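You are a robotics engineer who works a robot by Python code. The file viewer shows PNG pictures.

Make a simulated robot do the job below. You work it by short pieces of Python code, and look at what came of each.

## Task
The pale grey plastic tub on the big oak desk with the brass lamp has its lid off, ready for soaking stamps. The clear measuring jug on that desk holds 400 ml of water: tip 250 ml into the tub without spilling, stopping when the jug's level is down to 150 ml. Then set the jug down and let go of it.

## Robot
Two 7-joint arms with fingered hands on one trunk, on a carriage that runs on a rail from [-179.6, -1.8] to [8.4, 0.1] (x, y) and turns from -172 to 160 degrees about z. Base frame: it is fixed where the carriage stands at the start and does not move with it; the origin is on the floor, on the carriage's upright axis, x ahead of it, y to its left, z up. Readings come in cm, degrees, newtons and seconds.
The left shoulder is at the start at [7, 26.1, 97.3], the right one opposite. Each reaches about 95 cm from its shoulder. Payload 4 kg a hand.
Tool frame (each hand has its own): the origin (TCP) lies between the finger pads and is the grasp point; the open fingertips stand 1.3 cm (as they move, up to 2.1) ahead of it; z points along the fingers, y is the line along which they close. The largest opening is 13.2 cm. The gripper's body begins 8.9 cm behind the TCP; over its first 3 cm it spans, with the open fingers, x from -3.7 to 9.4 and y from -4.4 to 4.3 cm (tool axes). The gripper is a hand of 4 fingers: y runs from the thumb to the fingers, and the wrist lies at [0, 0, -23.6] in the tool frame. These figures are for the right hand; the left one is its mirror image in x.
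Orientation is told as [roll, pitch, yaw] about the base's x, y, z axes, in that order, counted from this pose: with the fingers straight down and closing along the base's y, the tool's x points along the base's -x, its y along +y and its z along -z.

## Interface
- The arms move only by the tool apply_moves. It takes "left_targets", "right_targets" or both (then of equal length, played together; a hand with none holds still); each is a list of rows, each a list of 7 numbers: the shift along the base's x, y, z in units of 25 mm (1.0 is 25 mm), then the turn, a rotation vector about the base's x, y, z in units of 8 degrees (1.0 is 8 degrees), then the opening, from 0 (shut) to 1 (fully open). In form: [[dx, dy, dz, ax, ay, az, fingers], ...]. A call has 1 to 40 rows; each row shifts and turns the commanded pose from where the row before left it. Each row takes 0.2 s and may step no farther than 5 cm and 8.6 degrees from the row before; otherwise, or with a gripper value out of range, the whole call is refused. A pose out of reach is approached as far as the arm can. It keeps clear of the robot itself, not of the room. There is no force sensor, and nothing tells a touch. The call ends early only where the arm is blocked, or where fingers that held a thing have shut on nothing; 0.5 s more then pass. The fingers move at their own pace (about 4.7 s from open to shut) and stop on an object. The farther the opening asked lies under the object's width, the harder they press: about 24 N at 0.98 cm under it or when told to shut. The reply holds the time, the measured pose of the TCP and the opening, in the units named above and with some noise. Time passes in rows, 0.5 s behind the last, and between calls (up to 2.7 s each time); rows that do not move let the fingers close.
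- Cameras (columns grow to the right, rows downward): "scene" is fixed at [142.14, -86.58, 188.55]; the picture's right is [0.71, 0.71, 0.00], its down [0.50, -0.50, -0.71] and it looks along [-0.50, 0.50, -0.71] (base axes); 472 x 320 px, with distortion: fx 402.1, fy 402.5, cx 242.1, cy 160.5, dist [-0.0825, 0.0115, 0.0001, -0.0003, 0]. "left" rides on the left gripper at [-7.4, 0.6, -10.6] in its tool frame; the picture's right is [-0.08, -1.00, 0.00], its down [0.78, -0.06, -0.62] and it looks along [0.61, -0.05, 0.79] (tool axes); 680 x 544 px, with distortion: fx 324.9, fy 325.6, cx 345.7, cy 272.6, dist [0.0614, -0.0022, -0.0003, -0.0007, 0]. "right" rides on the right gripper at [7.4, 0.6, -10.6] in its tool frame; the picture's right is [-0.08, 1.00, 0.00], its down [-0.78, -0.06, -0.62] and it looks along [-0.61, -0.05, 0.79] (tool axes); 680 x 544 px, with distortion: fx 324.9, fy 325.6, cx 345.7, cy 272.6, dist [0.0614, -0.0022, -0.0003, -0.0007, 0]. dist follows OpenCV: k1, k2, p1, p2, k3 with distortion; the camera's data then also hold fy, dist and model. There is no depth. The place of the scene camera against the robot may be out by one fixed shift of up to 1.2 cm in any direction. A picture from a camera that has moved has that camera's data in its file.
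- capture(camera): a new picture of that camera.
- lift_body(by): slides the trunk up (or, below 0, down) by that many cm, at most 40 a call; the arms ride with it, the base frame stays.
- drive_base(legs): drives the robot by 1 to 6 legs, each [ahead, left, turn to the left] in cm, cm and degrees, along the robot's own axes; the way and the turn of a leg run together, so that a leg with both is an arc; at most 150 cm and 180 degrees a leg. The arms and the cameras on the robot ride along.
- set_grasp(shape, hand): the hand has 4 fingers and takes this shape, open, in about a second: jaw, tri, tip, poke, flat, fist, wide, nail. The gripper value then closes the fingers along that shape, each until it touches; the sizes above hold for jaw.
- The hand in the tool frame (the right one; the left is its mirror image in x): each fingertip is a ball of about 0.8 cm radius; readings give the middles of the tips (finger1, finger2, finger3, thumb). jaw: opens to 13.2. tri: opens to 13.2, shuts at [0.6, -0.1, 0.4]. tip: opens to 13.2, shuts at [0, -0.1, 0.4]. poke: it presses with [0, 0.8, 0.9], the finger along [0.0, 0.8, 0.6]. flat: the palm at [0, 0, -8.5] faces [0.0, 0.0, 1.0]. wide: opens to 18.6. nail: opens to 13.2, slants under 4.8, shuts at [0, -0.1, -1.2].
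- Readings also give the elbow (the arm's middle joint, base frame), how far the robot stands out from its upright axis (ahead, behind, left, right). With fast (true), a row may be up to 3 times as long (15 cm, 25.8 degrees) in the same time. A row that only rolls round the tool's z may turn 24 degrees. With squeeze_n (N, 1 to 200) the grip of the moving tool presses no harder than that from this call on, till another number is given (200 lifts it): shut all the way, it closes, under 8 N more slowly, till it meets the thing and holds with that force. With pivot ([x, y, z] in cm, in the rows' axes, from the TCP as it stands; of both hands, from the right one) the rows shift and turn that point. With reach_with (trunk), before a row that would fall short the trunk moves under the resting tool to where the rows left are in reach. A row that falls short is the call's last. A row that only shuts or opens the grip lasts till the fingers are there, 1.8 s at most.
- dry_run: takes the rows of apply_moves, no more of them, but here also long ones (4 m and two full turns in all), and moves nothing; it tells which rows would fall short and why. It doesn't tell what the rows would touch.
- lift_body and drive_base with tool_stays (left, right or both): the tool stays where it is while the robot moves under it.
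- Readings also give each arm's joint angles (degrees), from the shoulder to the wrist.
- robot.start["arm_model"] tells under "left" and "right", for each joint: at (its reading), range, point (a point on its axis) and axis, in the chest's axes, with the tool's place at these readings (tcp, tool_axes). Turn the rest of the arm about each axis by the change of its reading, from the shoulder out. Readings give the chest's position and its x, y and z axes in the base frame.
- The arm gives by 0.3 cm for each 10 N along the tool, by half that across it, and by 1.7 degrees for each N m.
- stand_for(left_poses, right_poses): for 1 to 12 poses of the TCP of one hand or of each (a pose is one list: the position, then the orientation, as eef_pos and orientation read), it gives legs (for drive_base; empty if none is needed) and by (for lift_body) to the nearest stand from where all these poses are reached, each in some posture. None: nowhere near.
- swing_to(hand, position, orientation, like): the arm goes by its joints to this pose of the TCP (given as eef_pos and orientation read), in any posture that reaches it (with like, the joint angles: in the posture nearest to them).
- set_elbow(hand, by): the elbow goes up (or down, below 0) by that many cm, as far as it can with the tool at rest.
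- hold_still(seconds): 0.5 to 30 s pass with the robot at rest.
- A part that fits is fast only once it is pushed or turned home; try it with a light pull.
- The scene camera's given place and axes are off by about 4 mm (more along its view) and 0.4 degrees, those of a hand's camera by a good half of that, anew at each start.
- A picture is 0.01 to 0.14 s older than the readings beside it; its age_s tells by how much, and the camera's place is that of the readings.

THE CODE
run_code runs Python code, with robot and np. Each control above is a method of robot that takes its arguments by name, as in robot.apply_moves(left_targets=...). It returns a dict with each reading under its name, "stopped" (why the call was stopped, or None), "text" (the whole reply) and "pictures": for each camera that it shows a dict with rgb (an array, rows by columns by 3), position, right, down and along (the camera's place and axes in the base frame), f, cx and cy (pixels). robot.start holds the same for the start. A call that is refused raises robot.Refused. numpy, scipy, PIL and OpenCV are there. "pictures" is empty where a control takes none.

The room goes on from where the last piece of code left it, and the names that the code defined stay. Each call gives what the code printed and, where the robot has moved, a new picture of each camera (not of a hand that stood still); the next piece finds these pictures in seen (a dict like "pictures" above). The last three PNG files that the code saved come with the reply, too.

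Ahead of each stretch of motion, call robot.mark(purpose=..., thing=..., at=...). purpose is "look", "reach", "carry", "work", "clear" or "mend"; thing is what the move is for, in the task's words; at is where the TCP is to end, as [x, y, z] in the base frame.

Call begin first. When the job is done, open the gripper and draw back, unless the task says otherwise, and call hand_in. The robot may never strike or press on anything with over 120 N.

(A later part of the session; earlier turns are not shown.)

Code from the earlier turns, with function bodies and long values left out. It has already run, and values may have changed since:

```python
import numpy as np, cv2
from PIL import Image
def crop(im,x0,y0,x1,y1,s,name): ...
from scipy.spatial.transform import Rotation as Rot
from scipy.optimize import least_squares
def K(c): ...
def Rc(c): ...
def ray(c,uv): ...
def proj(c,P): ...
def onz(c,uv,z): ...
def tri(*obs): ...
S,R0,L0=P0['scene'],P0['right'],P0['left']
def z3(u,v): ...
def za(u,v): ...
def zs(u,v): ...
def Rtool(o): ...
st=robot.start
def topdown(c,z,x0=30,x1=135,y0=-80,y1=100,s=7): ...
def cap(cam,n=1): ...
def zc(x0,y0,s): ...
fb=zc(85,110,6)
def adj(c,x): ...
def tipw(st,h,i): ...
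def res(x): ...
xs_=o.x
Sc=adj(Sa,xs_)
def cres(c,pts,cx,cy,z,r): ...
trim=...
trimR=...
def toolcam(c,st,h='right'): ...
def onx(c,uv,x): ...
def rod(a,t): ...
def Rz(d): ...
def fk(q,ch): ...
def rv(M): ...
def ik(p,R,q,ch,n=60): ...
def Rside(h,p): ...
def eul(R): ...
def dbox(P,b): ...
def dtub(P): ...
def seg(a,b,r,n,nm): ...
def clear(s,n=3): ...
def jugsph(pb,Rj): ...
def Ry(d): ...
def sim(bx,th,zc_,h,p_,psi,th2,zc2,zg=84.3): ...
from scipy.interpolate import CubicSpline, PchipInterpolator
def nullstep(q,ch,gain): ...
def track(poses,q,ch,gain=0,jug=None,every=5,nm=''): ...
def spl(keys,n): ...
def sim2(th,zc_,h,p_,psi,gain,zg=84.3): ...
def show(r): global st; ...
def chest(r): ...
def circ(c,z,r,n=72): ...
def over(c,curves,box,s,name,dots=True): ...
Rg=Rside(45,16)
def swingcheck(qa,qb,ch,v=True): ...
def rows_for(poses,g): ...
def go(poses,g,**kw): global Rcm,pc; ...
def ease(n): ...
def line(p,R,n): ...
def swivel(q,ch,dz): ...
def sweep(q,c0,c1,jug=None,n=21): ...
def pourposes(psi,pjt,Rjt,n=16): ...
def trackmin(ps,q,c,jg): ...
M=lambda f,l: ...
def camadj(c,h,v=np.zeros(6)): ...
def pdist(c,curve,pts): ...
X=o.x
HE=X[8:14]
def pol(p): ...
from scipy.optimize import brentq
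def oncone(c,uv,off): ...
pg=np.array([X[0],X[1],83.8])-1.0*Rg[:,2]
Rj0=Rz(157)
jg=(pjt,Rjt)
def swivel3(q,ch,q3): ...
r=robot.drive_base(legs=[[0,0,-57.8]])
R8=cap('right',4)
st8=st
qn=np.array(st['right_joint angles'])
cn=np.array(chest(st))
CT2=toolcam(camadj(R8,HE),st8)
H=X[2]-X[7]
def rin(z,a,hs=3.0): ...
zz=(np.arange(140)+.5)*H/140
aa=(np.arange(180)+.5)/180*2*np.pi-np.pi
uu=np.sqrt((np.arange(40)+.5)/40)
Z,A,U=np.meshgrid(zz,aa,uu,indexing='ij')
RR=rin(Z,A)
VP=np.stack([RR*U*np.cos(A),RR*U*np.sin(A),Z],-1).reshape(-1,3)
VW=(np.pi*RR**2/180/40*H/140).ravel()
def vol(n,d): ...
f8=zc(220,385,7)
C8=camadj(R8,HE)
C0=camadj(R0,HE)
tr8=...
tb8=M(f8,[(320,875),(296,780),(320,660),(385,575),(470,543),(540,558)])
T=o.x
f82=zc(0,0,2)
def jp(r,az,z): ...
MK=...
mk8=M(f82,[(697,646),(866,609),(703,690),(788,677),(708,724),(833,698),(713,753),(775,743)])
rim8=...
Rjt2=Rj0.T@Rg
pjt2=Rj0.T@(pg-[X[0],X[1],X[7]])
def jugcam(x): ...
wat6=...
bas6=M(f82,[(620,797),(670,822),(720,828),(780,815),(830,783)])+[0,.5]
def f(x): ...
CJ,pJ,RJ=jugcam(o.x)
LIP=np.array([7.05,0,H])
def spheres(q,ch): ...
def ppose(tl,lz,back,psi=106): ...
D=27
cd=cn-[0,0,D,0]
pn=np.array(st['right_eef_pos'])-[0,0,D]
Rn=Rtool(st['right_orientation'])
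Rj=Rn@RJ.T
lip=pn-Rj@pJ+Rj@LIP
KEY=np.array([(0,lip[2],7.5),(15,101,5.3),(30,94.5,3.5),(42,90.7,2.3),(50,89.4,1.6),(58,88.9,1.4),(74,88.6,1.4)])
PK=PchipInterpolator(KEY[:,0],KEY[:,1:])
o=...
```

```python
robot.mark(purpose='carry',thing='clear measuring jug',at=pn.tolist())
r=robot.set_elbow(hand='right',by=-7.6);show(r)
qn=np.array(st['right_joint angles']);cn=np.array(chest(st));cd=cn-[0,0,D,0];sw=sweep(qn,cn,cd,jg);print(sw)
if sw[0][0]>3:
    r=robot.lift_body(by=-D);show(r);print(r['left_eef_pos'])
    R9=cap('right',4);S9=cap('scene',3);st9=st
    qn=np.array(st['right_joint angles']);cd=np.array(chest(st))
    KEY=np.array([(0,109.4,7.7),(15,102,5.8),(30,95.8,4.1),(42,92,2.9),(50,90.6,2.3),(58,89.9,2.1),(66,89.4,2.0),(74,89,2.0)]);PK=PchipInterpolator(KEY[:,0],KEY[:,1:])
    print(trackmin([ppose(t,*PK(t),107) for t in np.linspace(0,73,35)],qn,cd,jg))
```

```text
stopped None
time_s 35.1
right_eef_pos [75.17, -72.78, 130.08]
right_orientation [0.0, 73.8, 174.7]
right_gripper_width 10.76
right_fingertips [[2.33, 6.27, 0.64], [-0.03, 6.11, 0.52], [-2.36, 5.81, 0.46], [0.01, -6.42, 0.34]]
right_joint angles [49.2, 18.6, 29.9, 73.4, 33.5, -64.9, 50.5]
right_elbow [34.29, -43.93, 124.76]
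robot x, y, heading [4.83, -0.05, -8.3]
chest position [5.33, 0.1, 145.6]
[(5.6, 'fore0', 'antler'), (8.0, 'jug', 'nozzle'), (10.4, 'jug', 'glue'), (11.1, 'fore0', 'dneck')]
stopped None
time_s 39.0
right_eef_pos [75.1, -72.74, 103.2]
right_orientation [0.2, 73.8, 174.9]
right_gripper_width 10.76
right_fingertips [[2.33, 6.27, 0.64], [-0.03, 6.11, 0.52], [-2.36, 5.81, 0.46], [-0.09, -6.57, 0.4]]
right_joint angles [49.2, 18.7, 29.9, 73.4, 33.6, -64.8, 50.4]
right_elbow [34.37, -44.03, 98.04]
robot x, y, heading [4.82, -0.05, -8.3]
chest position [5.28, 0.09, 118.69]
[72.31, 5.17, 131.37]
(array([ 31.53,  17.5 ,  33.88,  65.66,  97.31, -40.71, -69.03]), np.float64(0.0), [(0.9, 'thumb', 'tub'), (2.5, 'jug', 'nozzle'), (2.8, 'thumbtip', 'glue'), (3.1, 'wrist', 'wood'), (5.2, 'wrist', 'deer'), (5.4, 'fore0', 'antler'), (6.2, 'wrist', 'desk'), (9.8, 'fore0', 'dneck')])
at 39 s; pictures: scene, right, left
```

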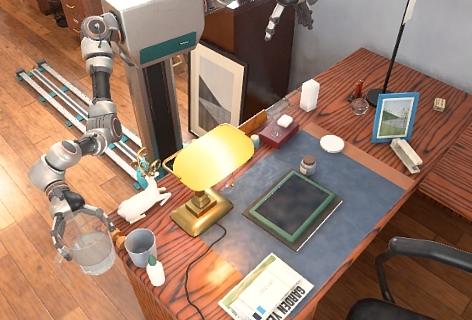

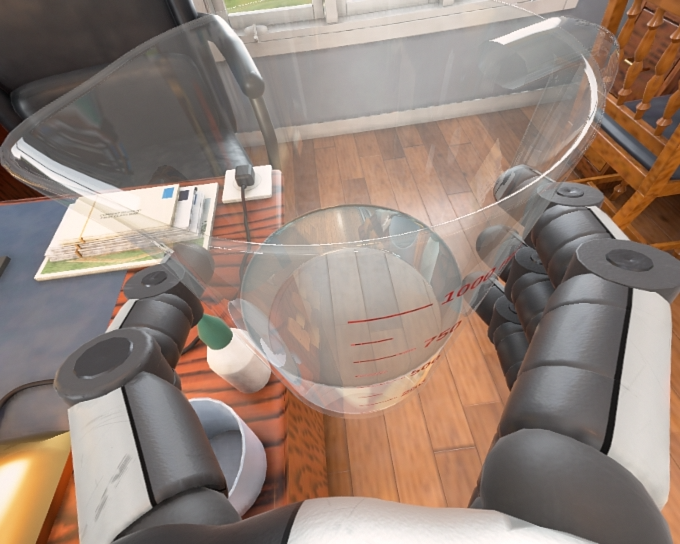

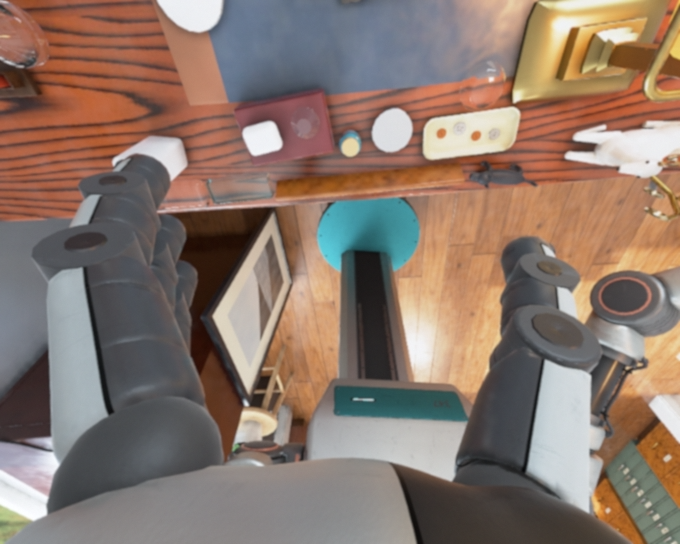

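```python
C9=camadj(R9,HE)
print('tub rim check',np.round(cres(C9,[(197,399),(215,402),(235,415),(245,440),(243,470),(232,495)],*T[:4]),2))
pc=np.array(st['right_eef_pos']);Rcm=Rtool(st['right_orientation']);p_up,R_up=pc.copy(),Rcm.copy()
KEY=np.array([(0,109.4,7.7),(15,102,5.8),(30,96,4.1),(42,92.5,2.9),(50,91,2.3),(58,90.2,2.1),(66,89.6,2.0),(74,89.1,2.0)]);PK=PchipInterpolator(KEY[:,0],KEY[:,1:])
PP=lambda t:ppose(t,*PK(t),107)
ps=[PP(t) for t in 47*ease(16)]
print(robot.dry_run(right_targets=rows_for(ps+[PP(t) for t in (52,57,62,67,73)],0))['text'])
robot.mark(purpose='work',thing='tip water from the jug into the tub',at=PP(66)[0].tolist())
r=go(ps,0)
def state():
    R=Rtool(st['right_orientation']);p=np.array(st['right_eef_pos']);Rj=R@RJ.T;o=p-Rj@pJ
    print('tilt',np.degrees(np.arccos(Rj[2,2])).round(2),'up',Rj[2],'lip',o+Rj@LIP,clear(spheres(st['right_joint angles'],chest(st)),5));return o,Rj
o_,Rj=state();Ra=cap('right',3);Sb=cap('scene',3);sta=st
over(adj(Sb,xs_),[circ(T,T[2],T[3],30),o_+circ([0,0],H,5.87,30)@Rj.T,o_+Rj@LIP],(30,150,200,300),7,'a.png')
Image.fromarray(Ra['rgb']).resize((1360,1088),Image.BICUBIC).save('b.png')
```

```text
tub rim check [-0.04 -0.11  0.03  0.17  0.27  0.23]
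every row is in reach
right fingertips at the last pose, as now bent (base frame): [[72.9, -68.3, 100.3], [72.9, -70.3, 99.3], [73.1, -72.4, 98.1], [76.4, -65.8, 88.1]]
stopped None
time_s 43.2
right_eef_pos [74.66, -69.7, 92.07]
right_orientation [97.4, 46.6, -94.3]
right_gripper_width 10.6
right_fingertips [[2.32, 6.15, 0.55], [0.03, 6.09, 0.56], [-2.27, 5.64, 0.63], [-0.03, -6.63, 0.31]]
right_joint angles [29.7, 18.5, 25.5, 71.7, 74.2, -30.7, -19.7]
right_elbow [26.09, -42.54, 89.7]
robot x, y, heading [4.83, -0.05, -8.3]
chest position [5.31, 0.06, 118.68]
cmd [ 74.72 -69.86  92.21] [ 97.62  46.56 -93.95]
tilt 46.9 up [-0.73  0.    0.68] lip [ 72.64 -60.67  91.35] [(1.3, 'thumb', 'tub'), (2.9, 'thumbtip', 'glue'), (4.3, 'thumbtip', 'nozzle'), (5.5, 'wrist', 'wood'), (6.0, 'wrist', 'deer')]
at 44 s; pictures: scene, right, a.png, b.png
```

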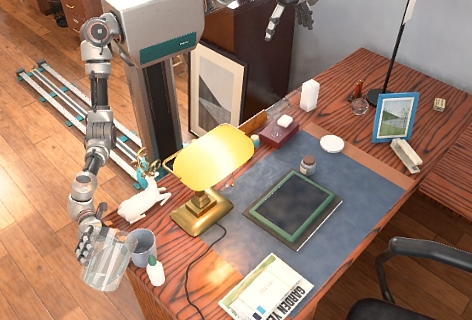

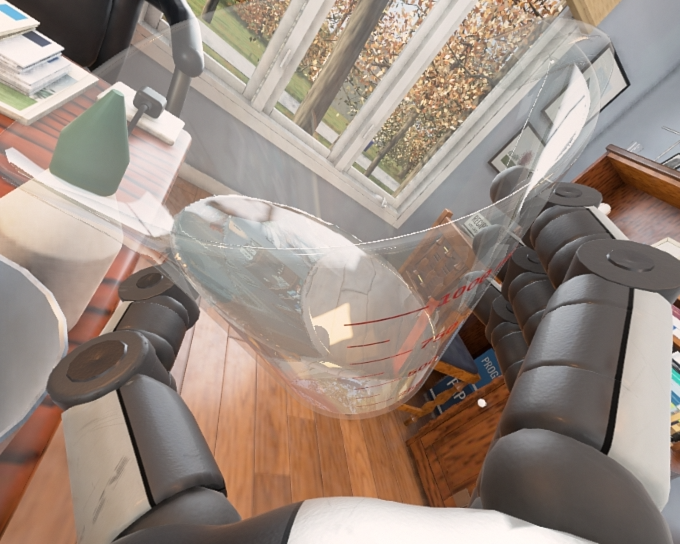

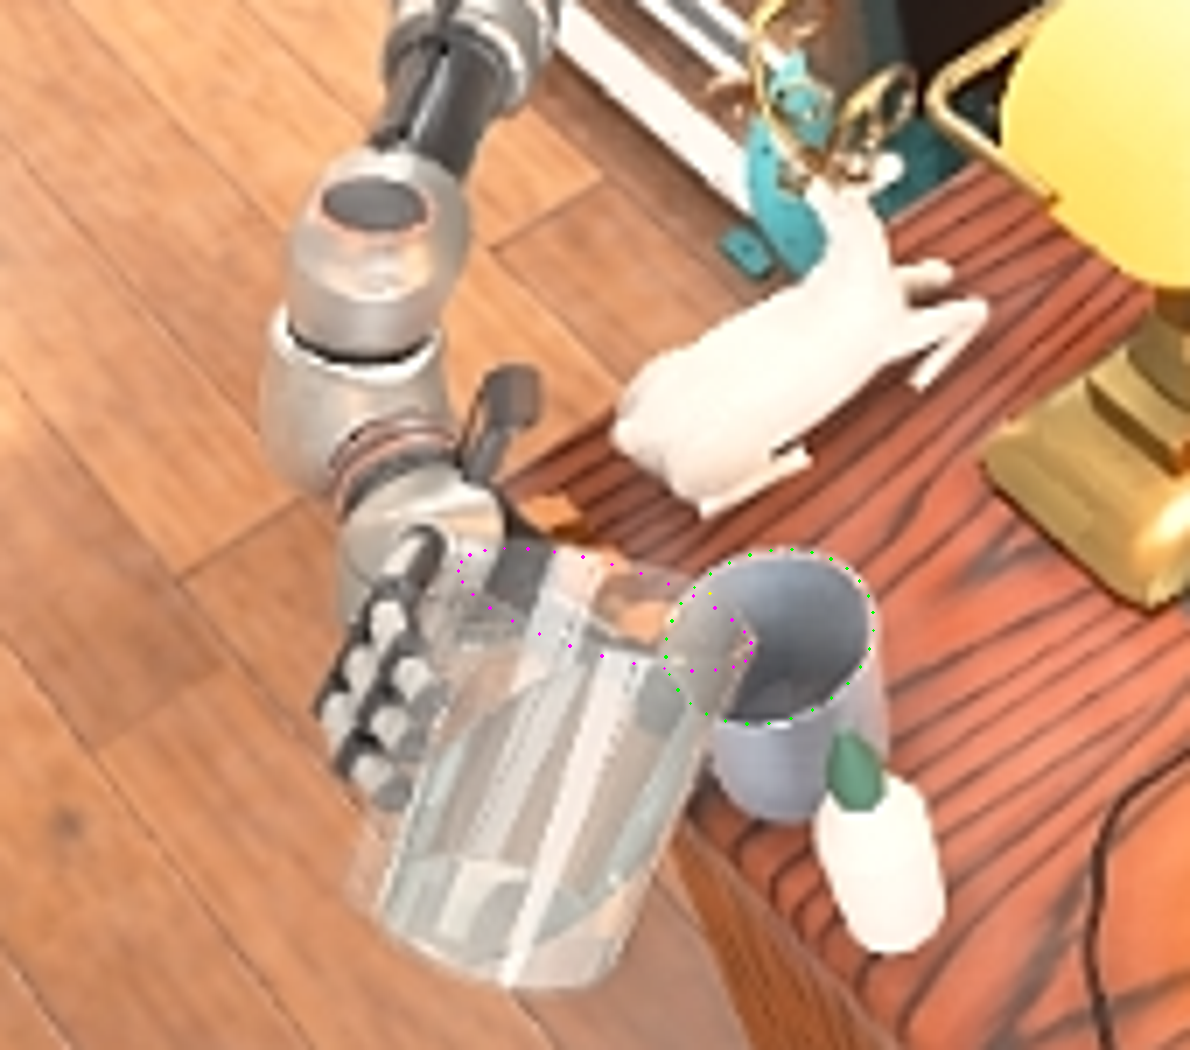

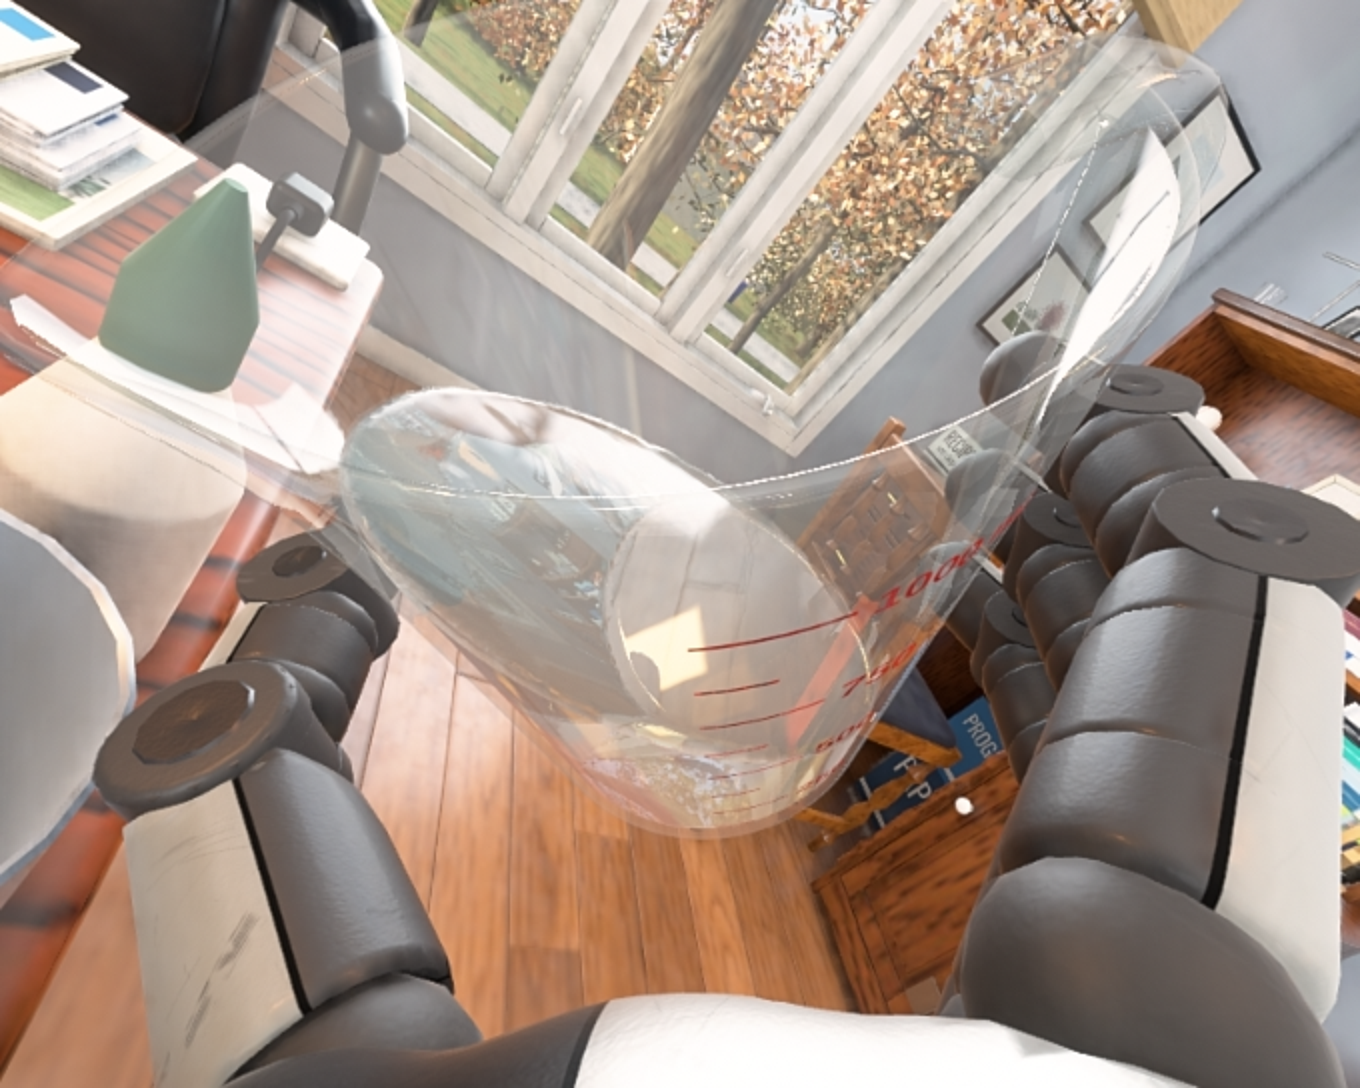

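```python
def level(n,V):
    h=VP@n;i=np.argsort(h);return h[i][np.searchsorted(np.cumsum(VW[i]),V)]
def wline(n,d,N=120):
    out=[];z=np.linspace(0,H,300)
    for a in np.linspace(-np.pi,np.pi,N+1):
        r=rin(z,a+0*z);P=np.c_[r*np.cos(a),r*np.sin(a),z];h=P@n-d
        if h[0]>0:
            p=P[0].copy();m=n[:2]/np.linalg.norm(n[:2]);p[:2]-=m*h[0]/np.linalg.norm(n[:2]);out.append(p)
        elif (h<0).all(): out.append(P[-1])
        else:
            i=np.argmax(h>0);t=h[i-1]/(h[i-1]-h[i]);out.append(P[i-1]+(P[i]-P[i-1])*t)
    return np.array(out)
def fitjug(mk,rim,bas,x0):
    def f(x):
        c,_,_=jugcam(x)
        return np.r_[(proj(c,MK[:len(mk)])-mk).ravel()/1.5,pdist(c,circ([0,0],H,5.87),rim)/3,pdist(c,circ([0,0],0,X[6]),bas)/.8,(x[:3]-x0[:3])/.3,(x[3:]-x0[3:])/[.5,.5,1]]
    o=least_squares(f,x0);print('pose',o.x,'rms',np.std(o.fun).round(2));return o.x
mka=M(f82,[(688,650),(858,613),(694,694),(779,681),(700,729),(826,702),(706,757),(767,746)])
rima=M(f82,[(230,130),(310,76),(1150,125),(1188,205),(1167,295),(1060,382),(930,441),(800,478),(650,500),(520,497)])
basa=M(f82,[(615,797),(665,823),(715,830),(775,817),(825,785)])
xa=fitjug(mka,rima,basa,np.array([-.15,-.2,0,0,0,-.4]));CJ,pJa,RJa=jugcam(xa)
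n=(Rtool(sta['right_orientation'])@RJa.T)[2];print(n,np.degrees(np.arccos(n[2])))
c=dict(CJ);c['rgb']=Ra['rgb']
over(c,[wline(n,level(n,V)) for V in (370,400,430)]+[circ([0,0],0,X[6])],(150,180,460,430),4.5,'a.png')
crop(Ra['rgb'],150,180,460,430,4.5,'b.png')
```

```text
pose [-0.26 -0.2  -0.09 -0.31  0.27 -0.52] rms 0.87
[-0.74  0.    0.68] 47.34409143435485
at 44 s; pictures: a.png, b.png
```

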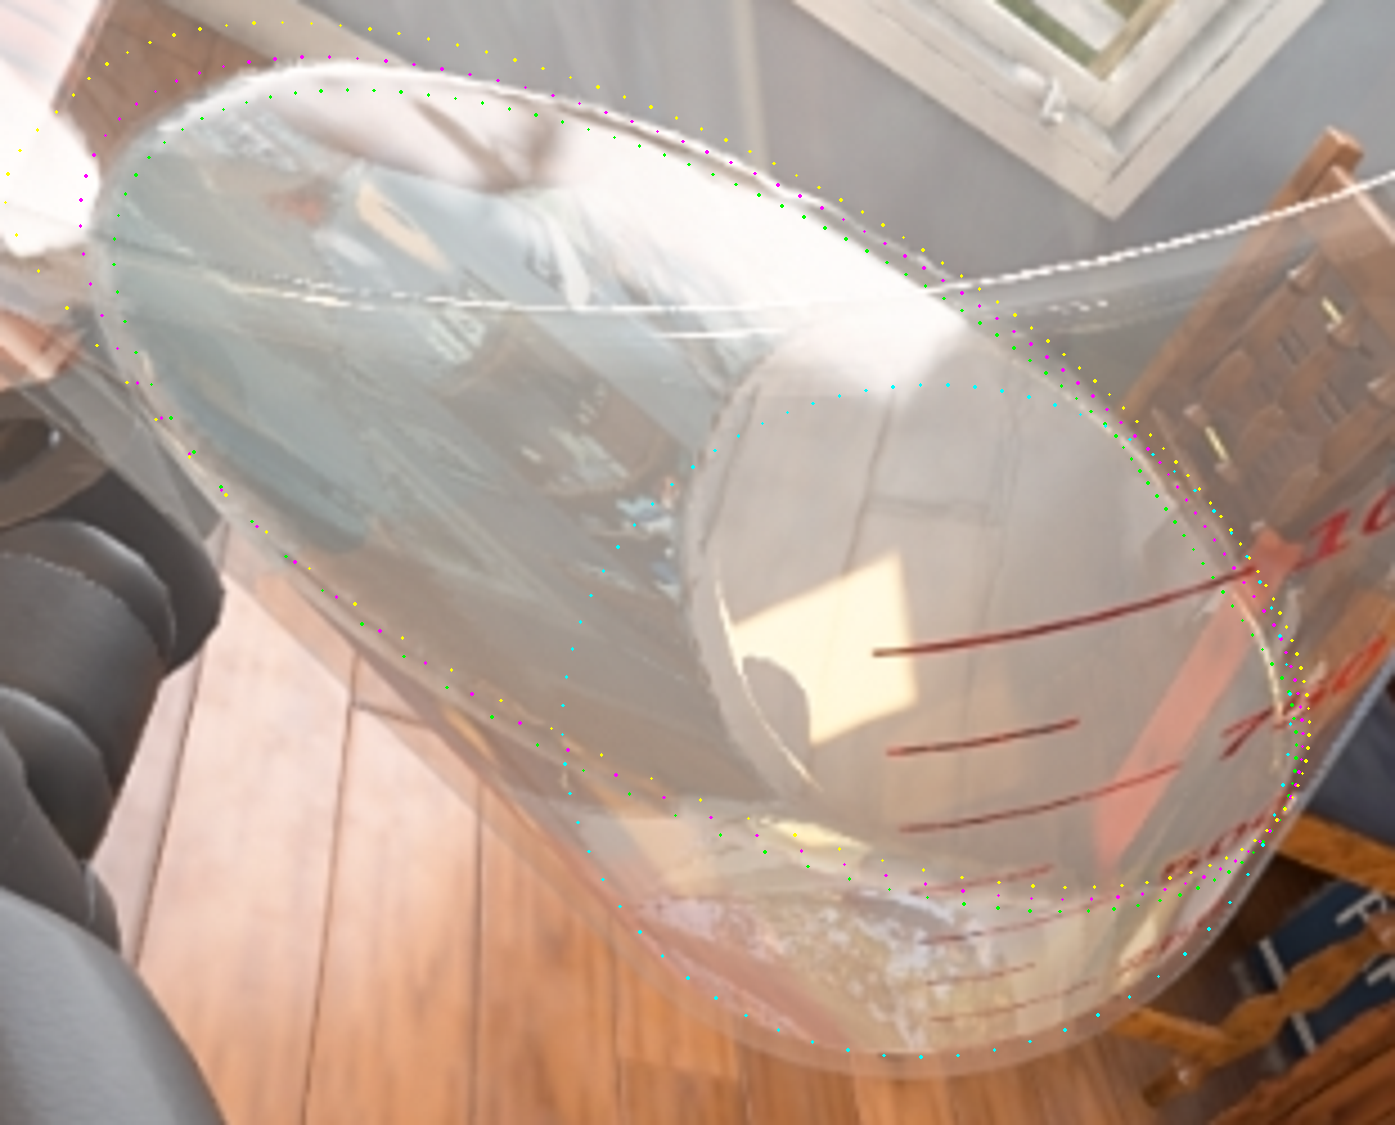

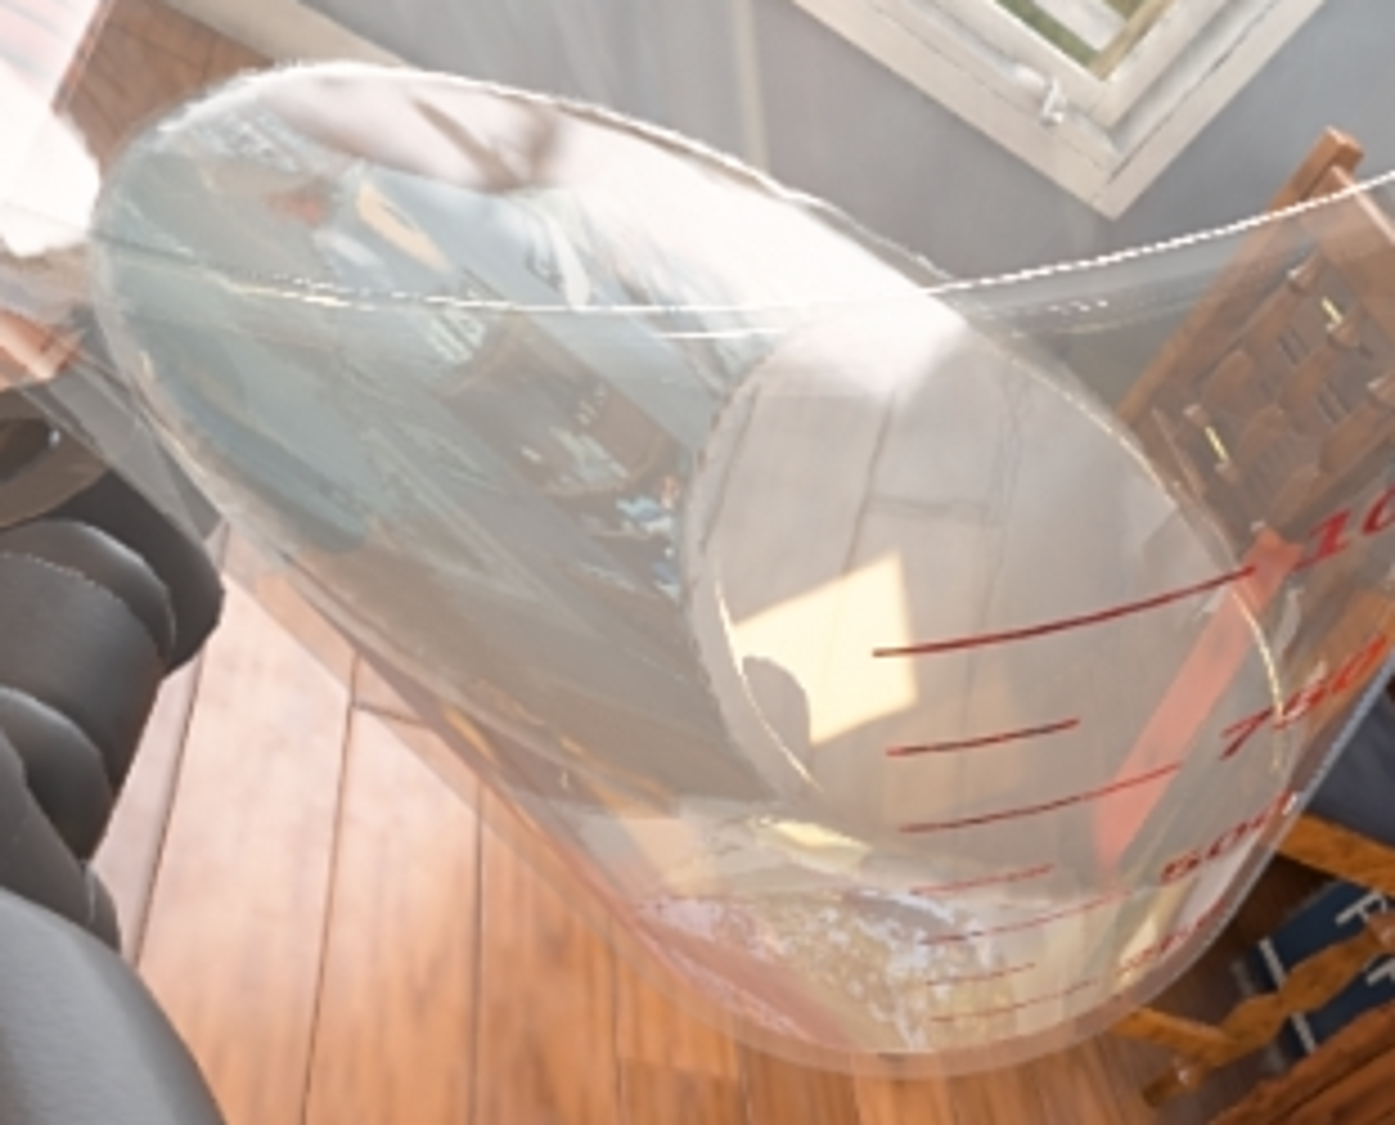

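```python
ts=[48,49.5,50.8,51.8]+list(np.linspace(52.4,60.5,19))
r=go([PP(t) for t in ts],0)
im1=r['pictures'];o_,Rj=state()
Rb=cap('right',1);Sb=cap('scene',1)
Image.fromarray(np.hstack([im1['scene']['rgb'][190:300,65:185],Sb['rgb'][190:300,65:185]])).resize((1440,660),Image.BICUBIC).save('a.png')
Image.fromarray(Rb['rgb']).resize((1360,1088),Image.BICUBIC).save('b.png')
```

```text
stopped None
time_s 48.8
right_eef_pos [74.36, -69.08, 92.72]
right_orientation [103.2, 33.6, -90.3]
right_gripper_width 10.6
right_fingertips [[2.34, 6.21, 0.48], [0.01, 5.99, 0.51], [-2.27, 5.64, 0.63], [-0.03, -6.63, 0.31]]
right_joint angles [29.9, 18.5, 28.9, 68.9, 89.6, -33.6, -47.7]
right_elbow [25.93, -42.62, 89.75]
robot x, y, heading [4.83, -0.05, -8.3]
chest position [5.31, 0.07, 118.68]
cmd [ 74.47 -69.05  92.87] [103.39  33.79 -90.21]
tilt 60.63 up [-0.87  0.    0.49] lip [ 72.43 -60.47  89.83] [(1.2, 'thumb', 'tub'), (3.0, 'thumbtip', 'glue'), (3.9, 'wrist', 'wood'), (4.6, 'thumbtip', 'nozzle'), (5.3, 'wrist', 'deer')]
Traceback (most recent call last):
  File "code43", line 6, in <module>
    Image.fromarray(np.hstack([im1['scene']['rgb'][190:300,65:185],Sb['rgb'][190:300,65:185]])).resize((1440,660),Image.BICUBIC).save('a.png')
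                               ~~~^^^^^^^^^
KeyError: 'scene'
at 49 s; pictures: scene, right
```

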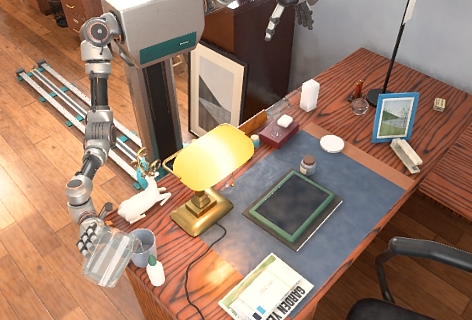

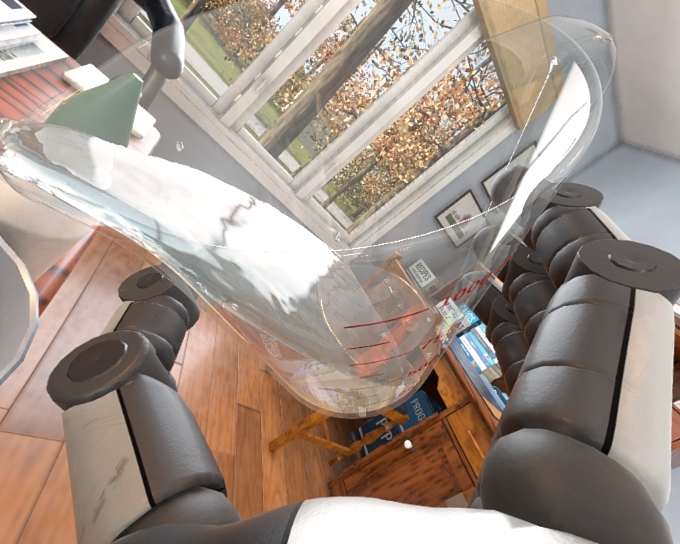

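```python
Rc_=cap('right',2);Sd=cap('scene',2)
Image.fromarray(np.hstack([Sb['rgb'][205:290,100:180],Sd['rgb'][205:290,100:180]])).resize((1440,765),Image.BICUBIC).save('c.png')
n=(Rtool(st['right_orientation'])@RJa.T)[2];print(n,np.degrees(np.arccos(n[2])))
c=dict(CJ);c['rgb']=Rc_['rgb']
over(c,[wline(n,level(n,V)) for V in (230,270,310)],(0,100,460,430),3,'a.png')
crop(Rc_['rgb'],220,180,460,430,5,'b.png')
```

```text
[-0.88  0.    0.48] 61.06989703918122
at 52 s; pictures: c.png, a.png, b.png
```

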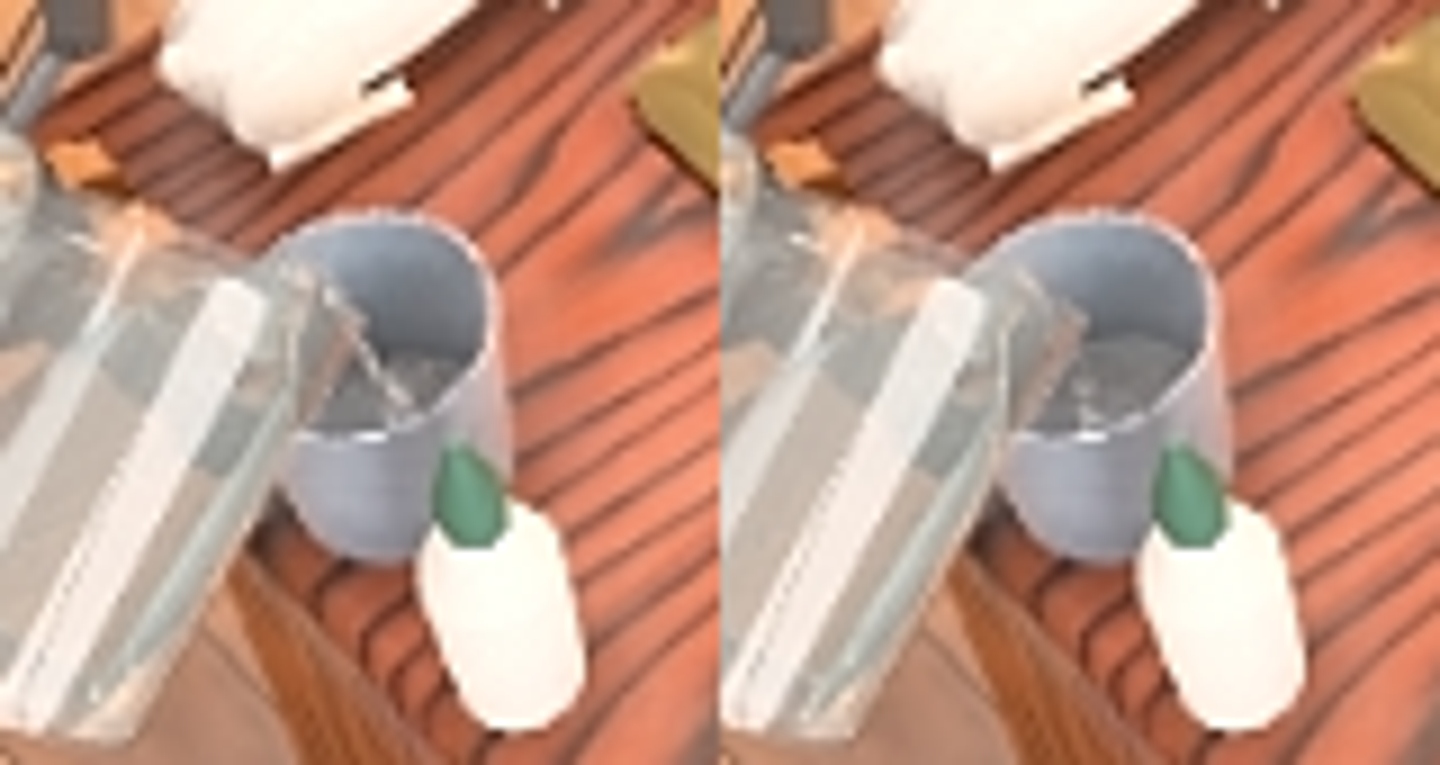

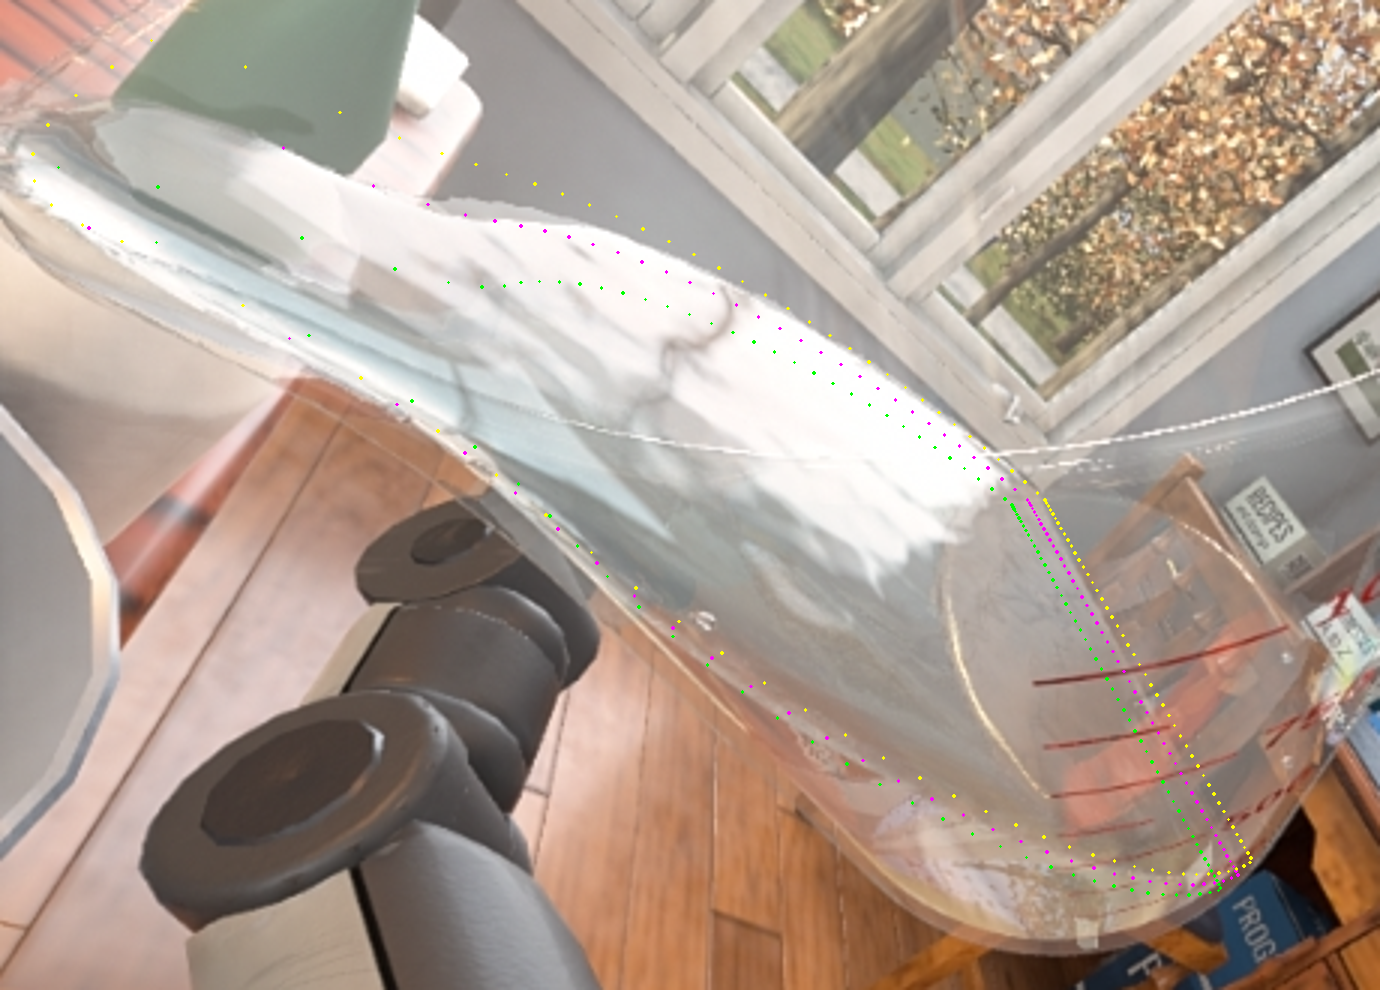

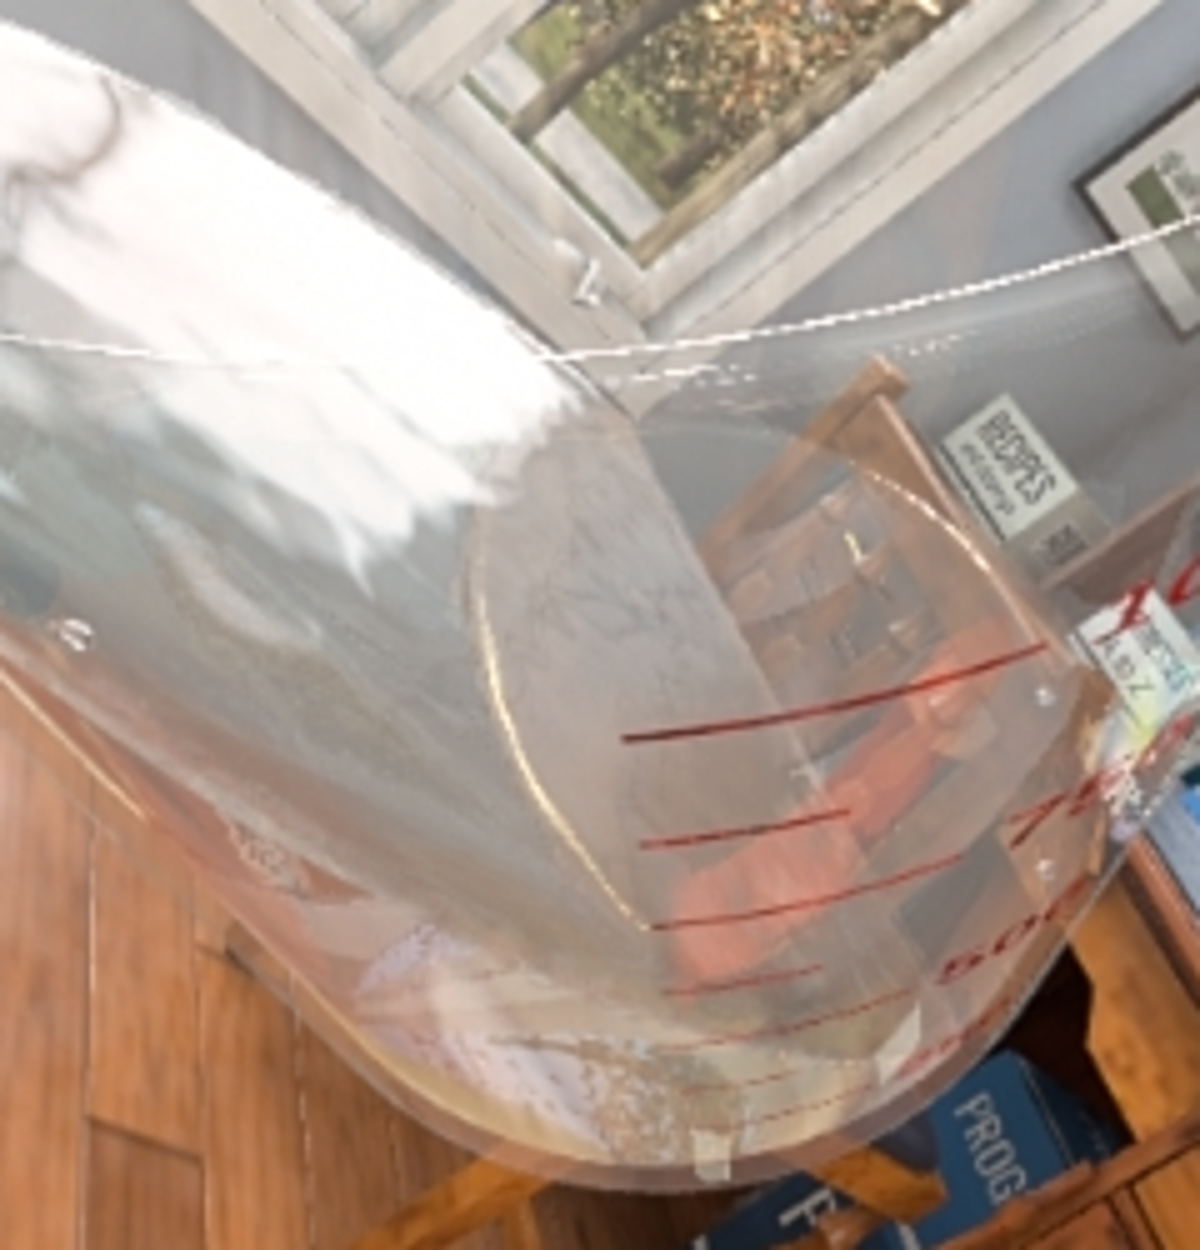

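```python
def tubr(h): return 3.78+h*(4.45-3.78)/9.14
def tubh(V): return brentq(lambda h:np.pi*h*(3.78**2+3.78*tubr(h)+tubr(h)**2)/3-V,0,10)
def vfit(pts,n,c):
    f=lambda x:pdist(c,wline(n,x[0]),pts)
    o=least_squares(f,[level(n,250)],diff_step=1e-2);return round(vol(n,o.x[0])),round(float(np.std(o.fun)),2)
fq=zc(220,180,5);fp=zc(150,180,4.5)
na=(Rtool(sta['right_orientation'])@RJa.T)[2]
print('47deg far edge',vfit(M(fp,[(560,95),(700,143),(820,203),(940,275),(1080,383)]),na,CJ))
print('61deg chord',vfit(M(fq,[(655,470),(712,575),(765,680),(803,755),(885,915)]),n,CJ),'far edge',vfit(M(fq,[(40,35),(160,92),(300,172),(430,262),(520,335)]),n,CJ))
Sd1=Sd
r=go([PP(t) for t in np.linspace(61,65.3,10)]+[PP(65.3)]*4,0);o_,Rj=state()
```

```text
47deg far edge (405, 0.26)
61deg chord (285, 1.38) far edge (301, 0.91)
stopped None
time_s 57.5
right_eef_pos [74.24, -68.75, 93.01]
right_orientation [104.9, 29.3, -89.6]
right_gripper_width 10.6
right_fingertips [[2.26, 6.32, 0.47], [0.01, 5.99, 0.51], [-2.27, 5.64, 0.63], [0.01, -6.48, 0.28]]
right_joint angles [30.3, 18.0, 30.8, 67.9, 93.1, -35.9, -56.2]
right_elbow [26.34, -42.8, 89.84]
robot x, y, heading [4.83, -0.05, -8.3]
chest position [5.3, 0.09, 118.68]
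cmd [ 74.37 -68.74  93.25] [105.01  29.19 -89.36]
tilt 65.17 up [-0.91  0.    0.42] lip [ 72.42 -60.38  89.43] [(1.2, 'thumb', 'tub'), (3.1, 'thumbtip', 'glue'), (3.4, 'wrist', 'wood'), (4.6, 'thumbtip', 'nozzle'), (5.1, 'wrist', 'deer')]
at 58 s; pictures: scene, right
```

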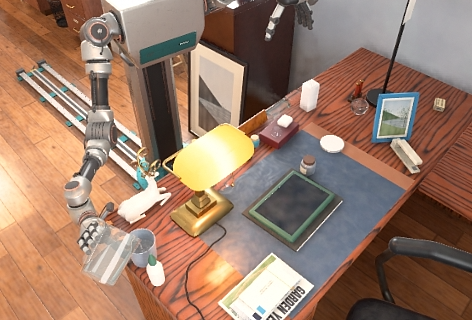

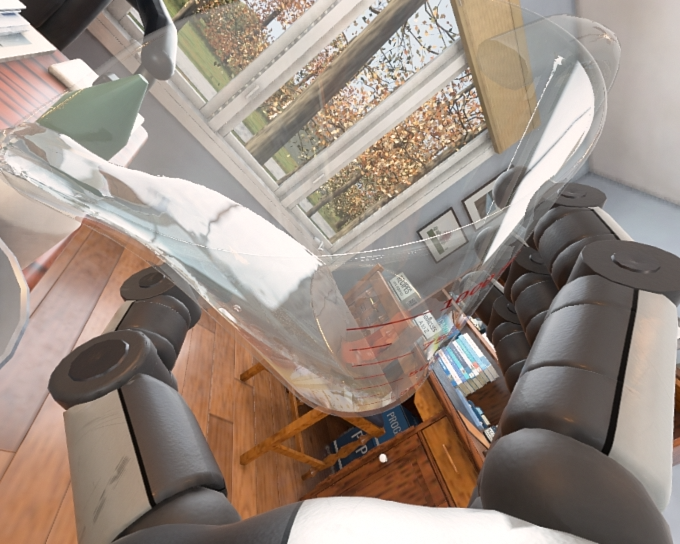

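```python
Rd=cap('right',2);Sd=cap('scene',3)
n=(Rtool(st['right_orientation'])@RJa.T)[2];print(n,np.degrees(np.arccos(n[2])))
c=dict(CJ);c['rgb']=Rd['rgb']
over(c,[wline(n,level(n,V)) for V in (150,190,230)],(0,100,460,430),3,'a.png')
crop(Rd['rgb'],200,180,440,430,5,'b.png')
over(adj(Sd,xs_),[circ(T,T[2],T[3],30)]+[circ(T,76.1+tubh(V),tubr(tubh(V)),30) for V in (150,200,250)],(118,220,168,270),18,'c.png')
```

```text
[-0.91  0.    0.41] 65.60588159579734
at 61 s; pictures: a.png, b.png, c.png
```

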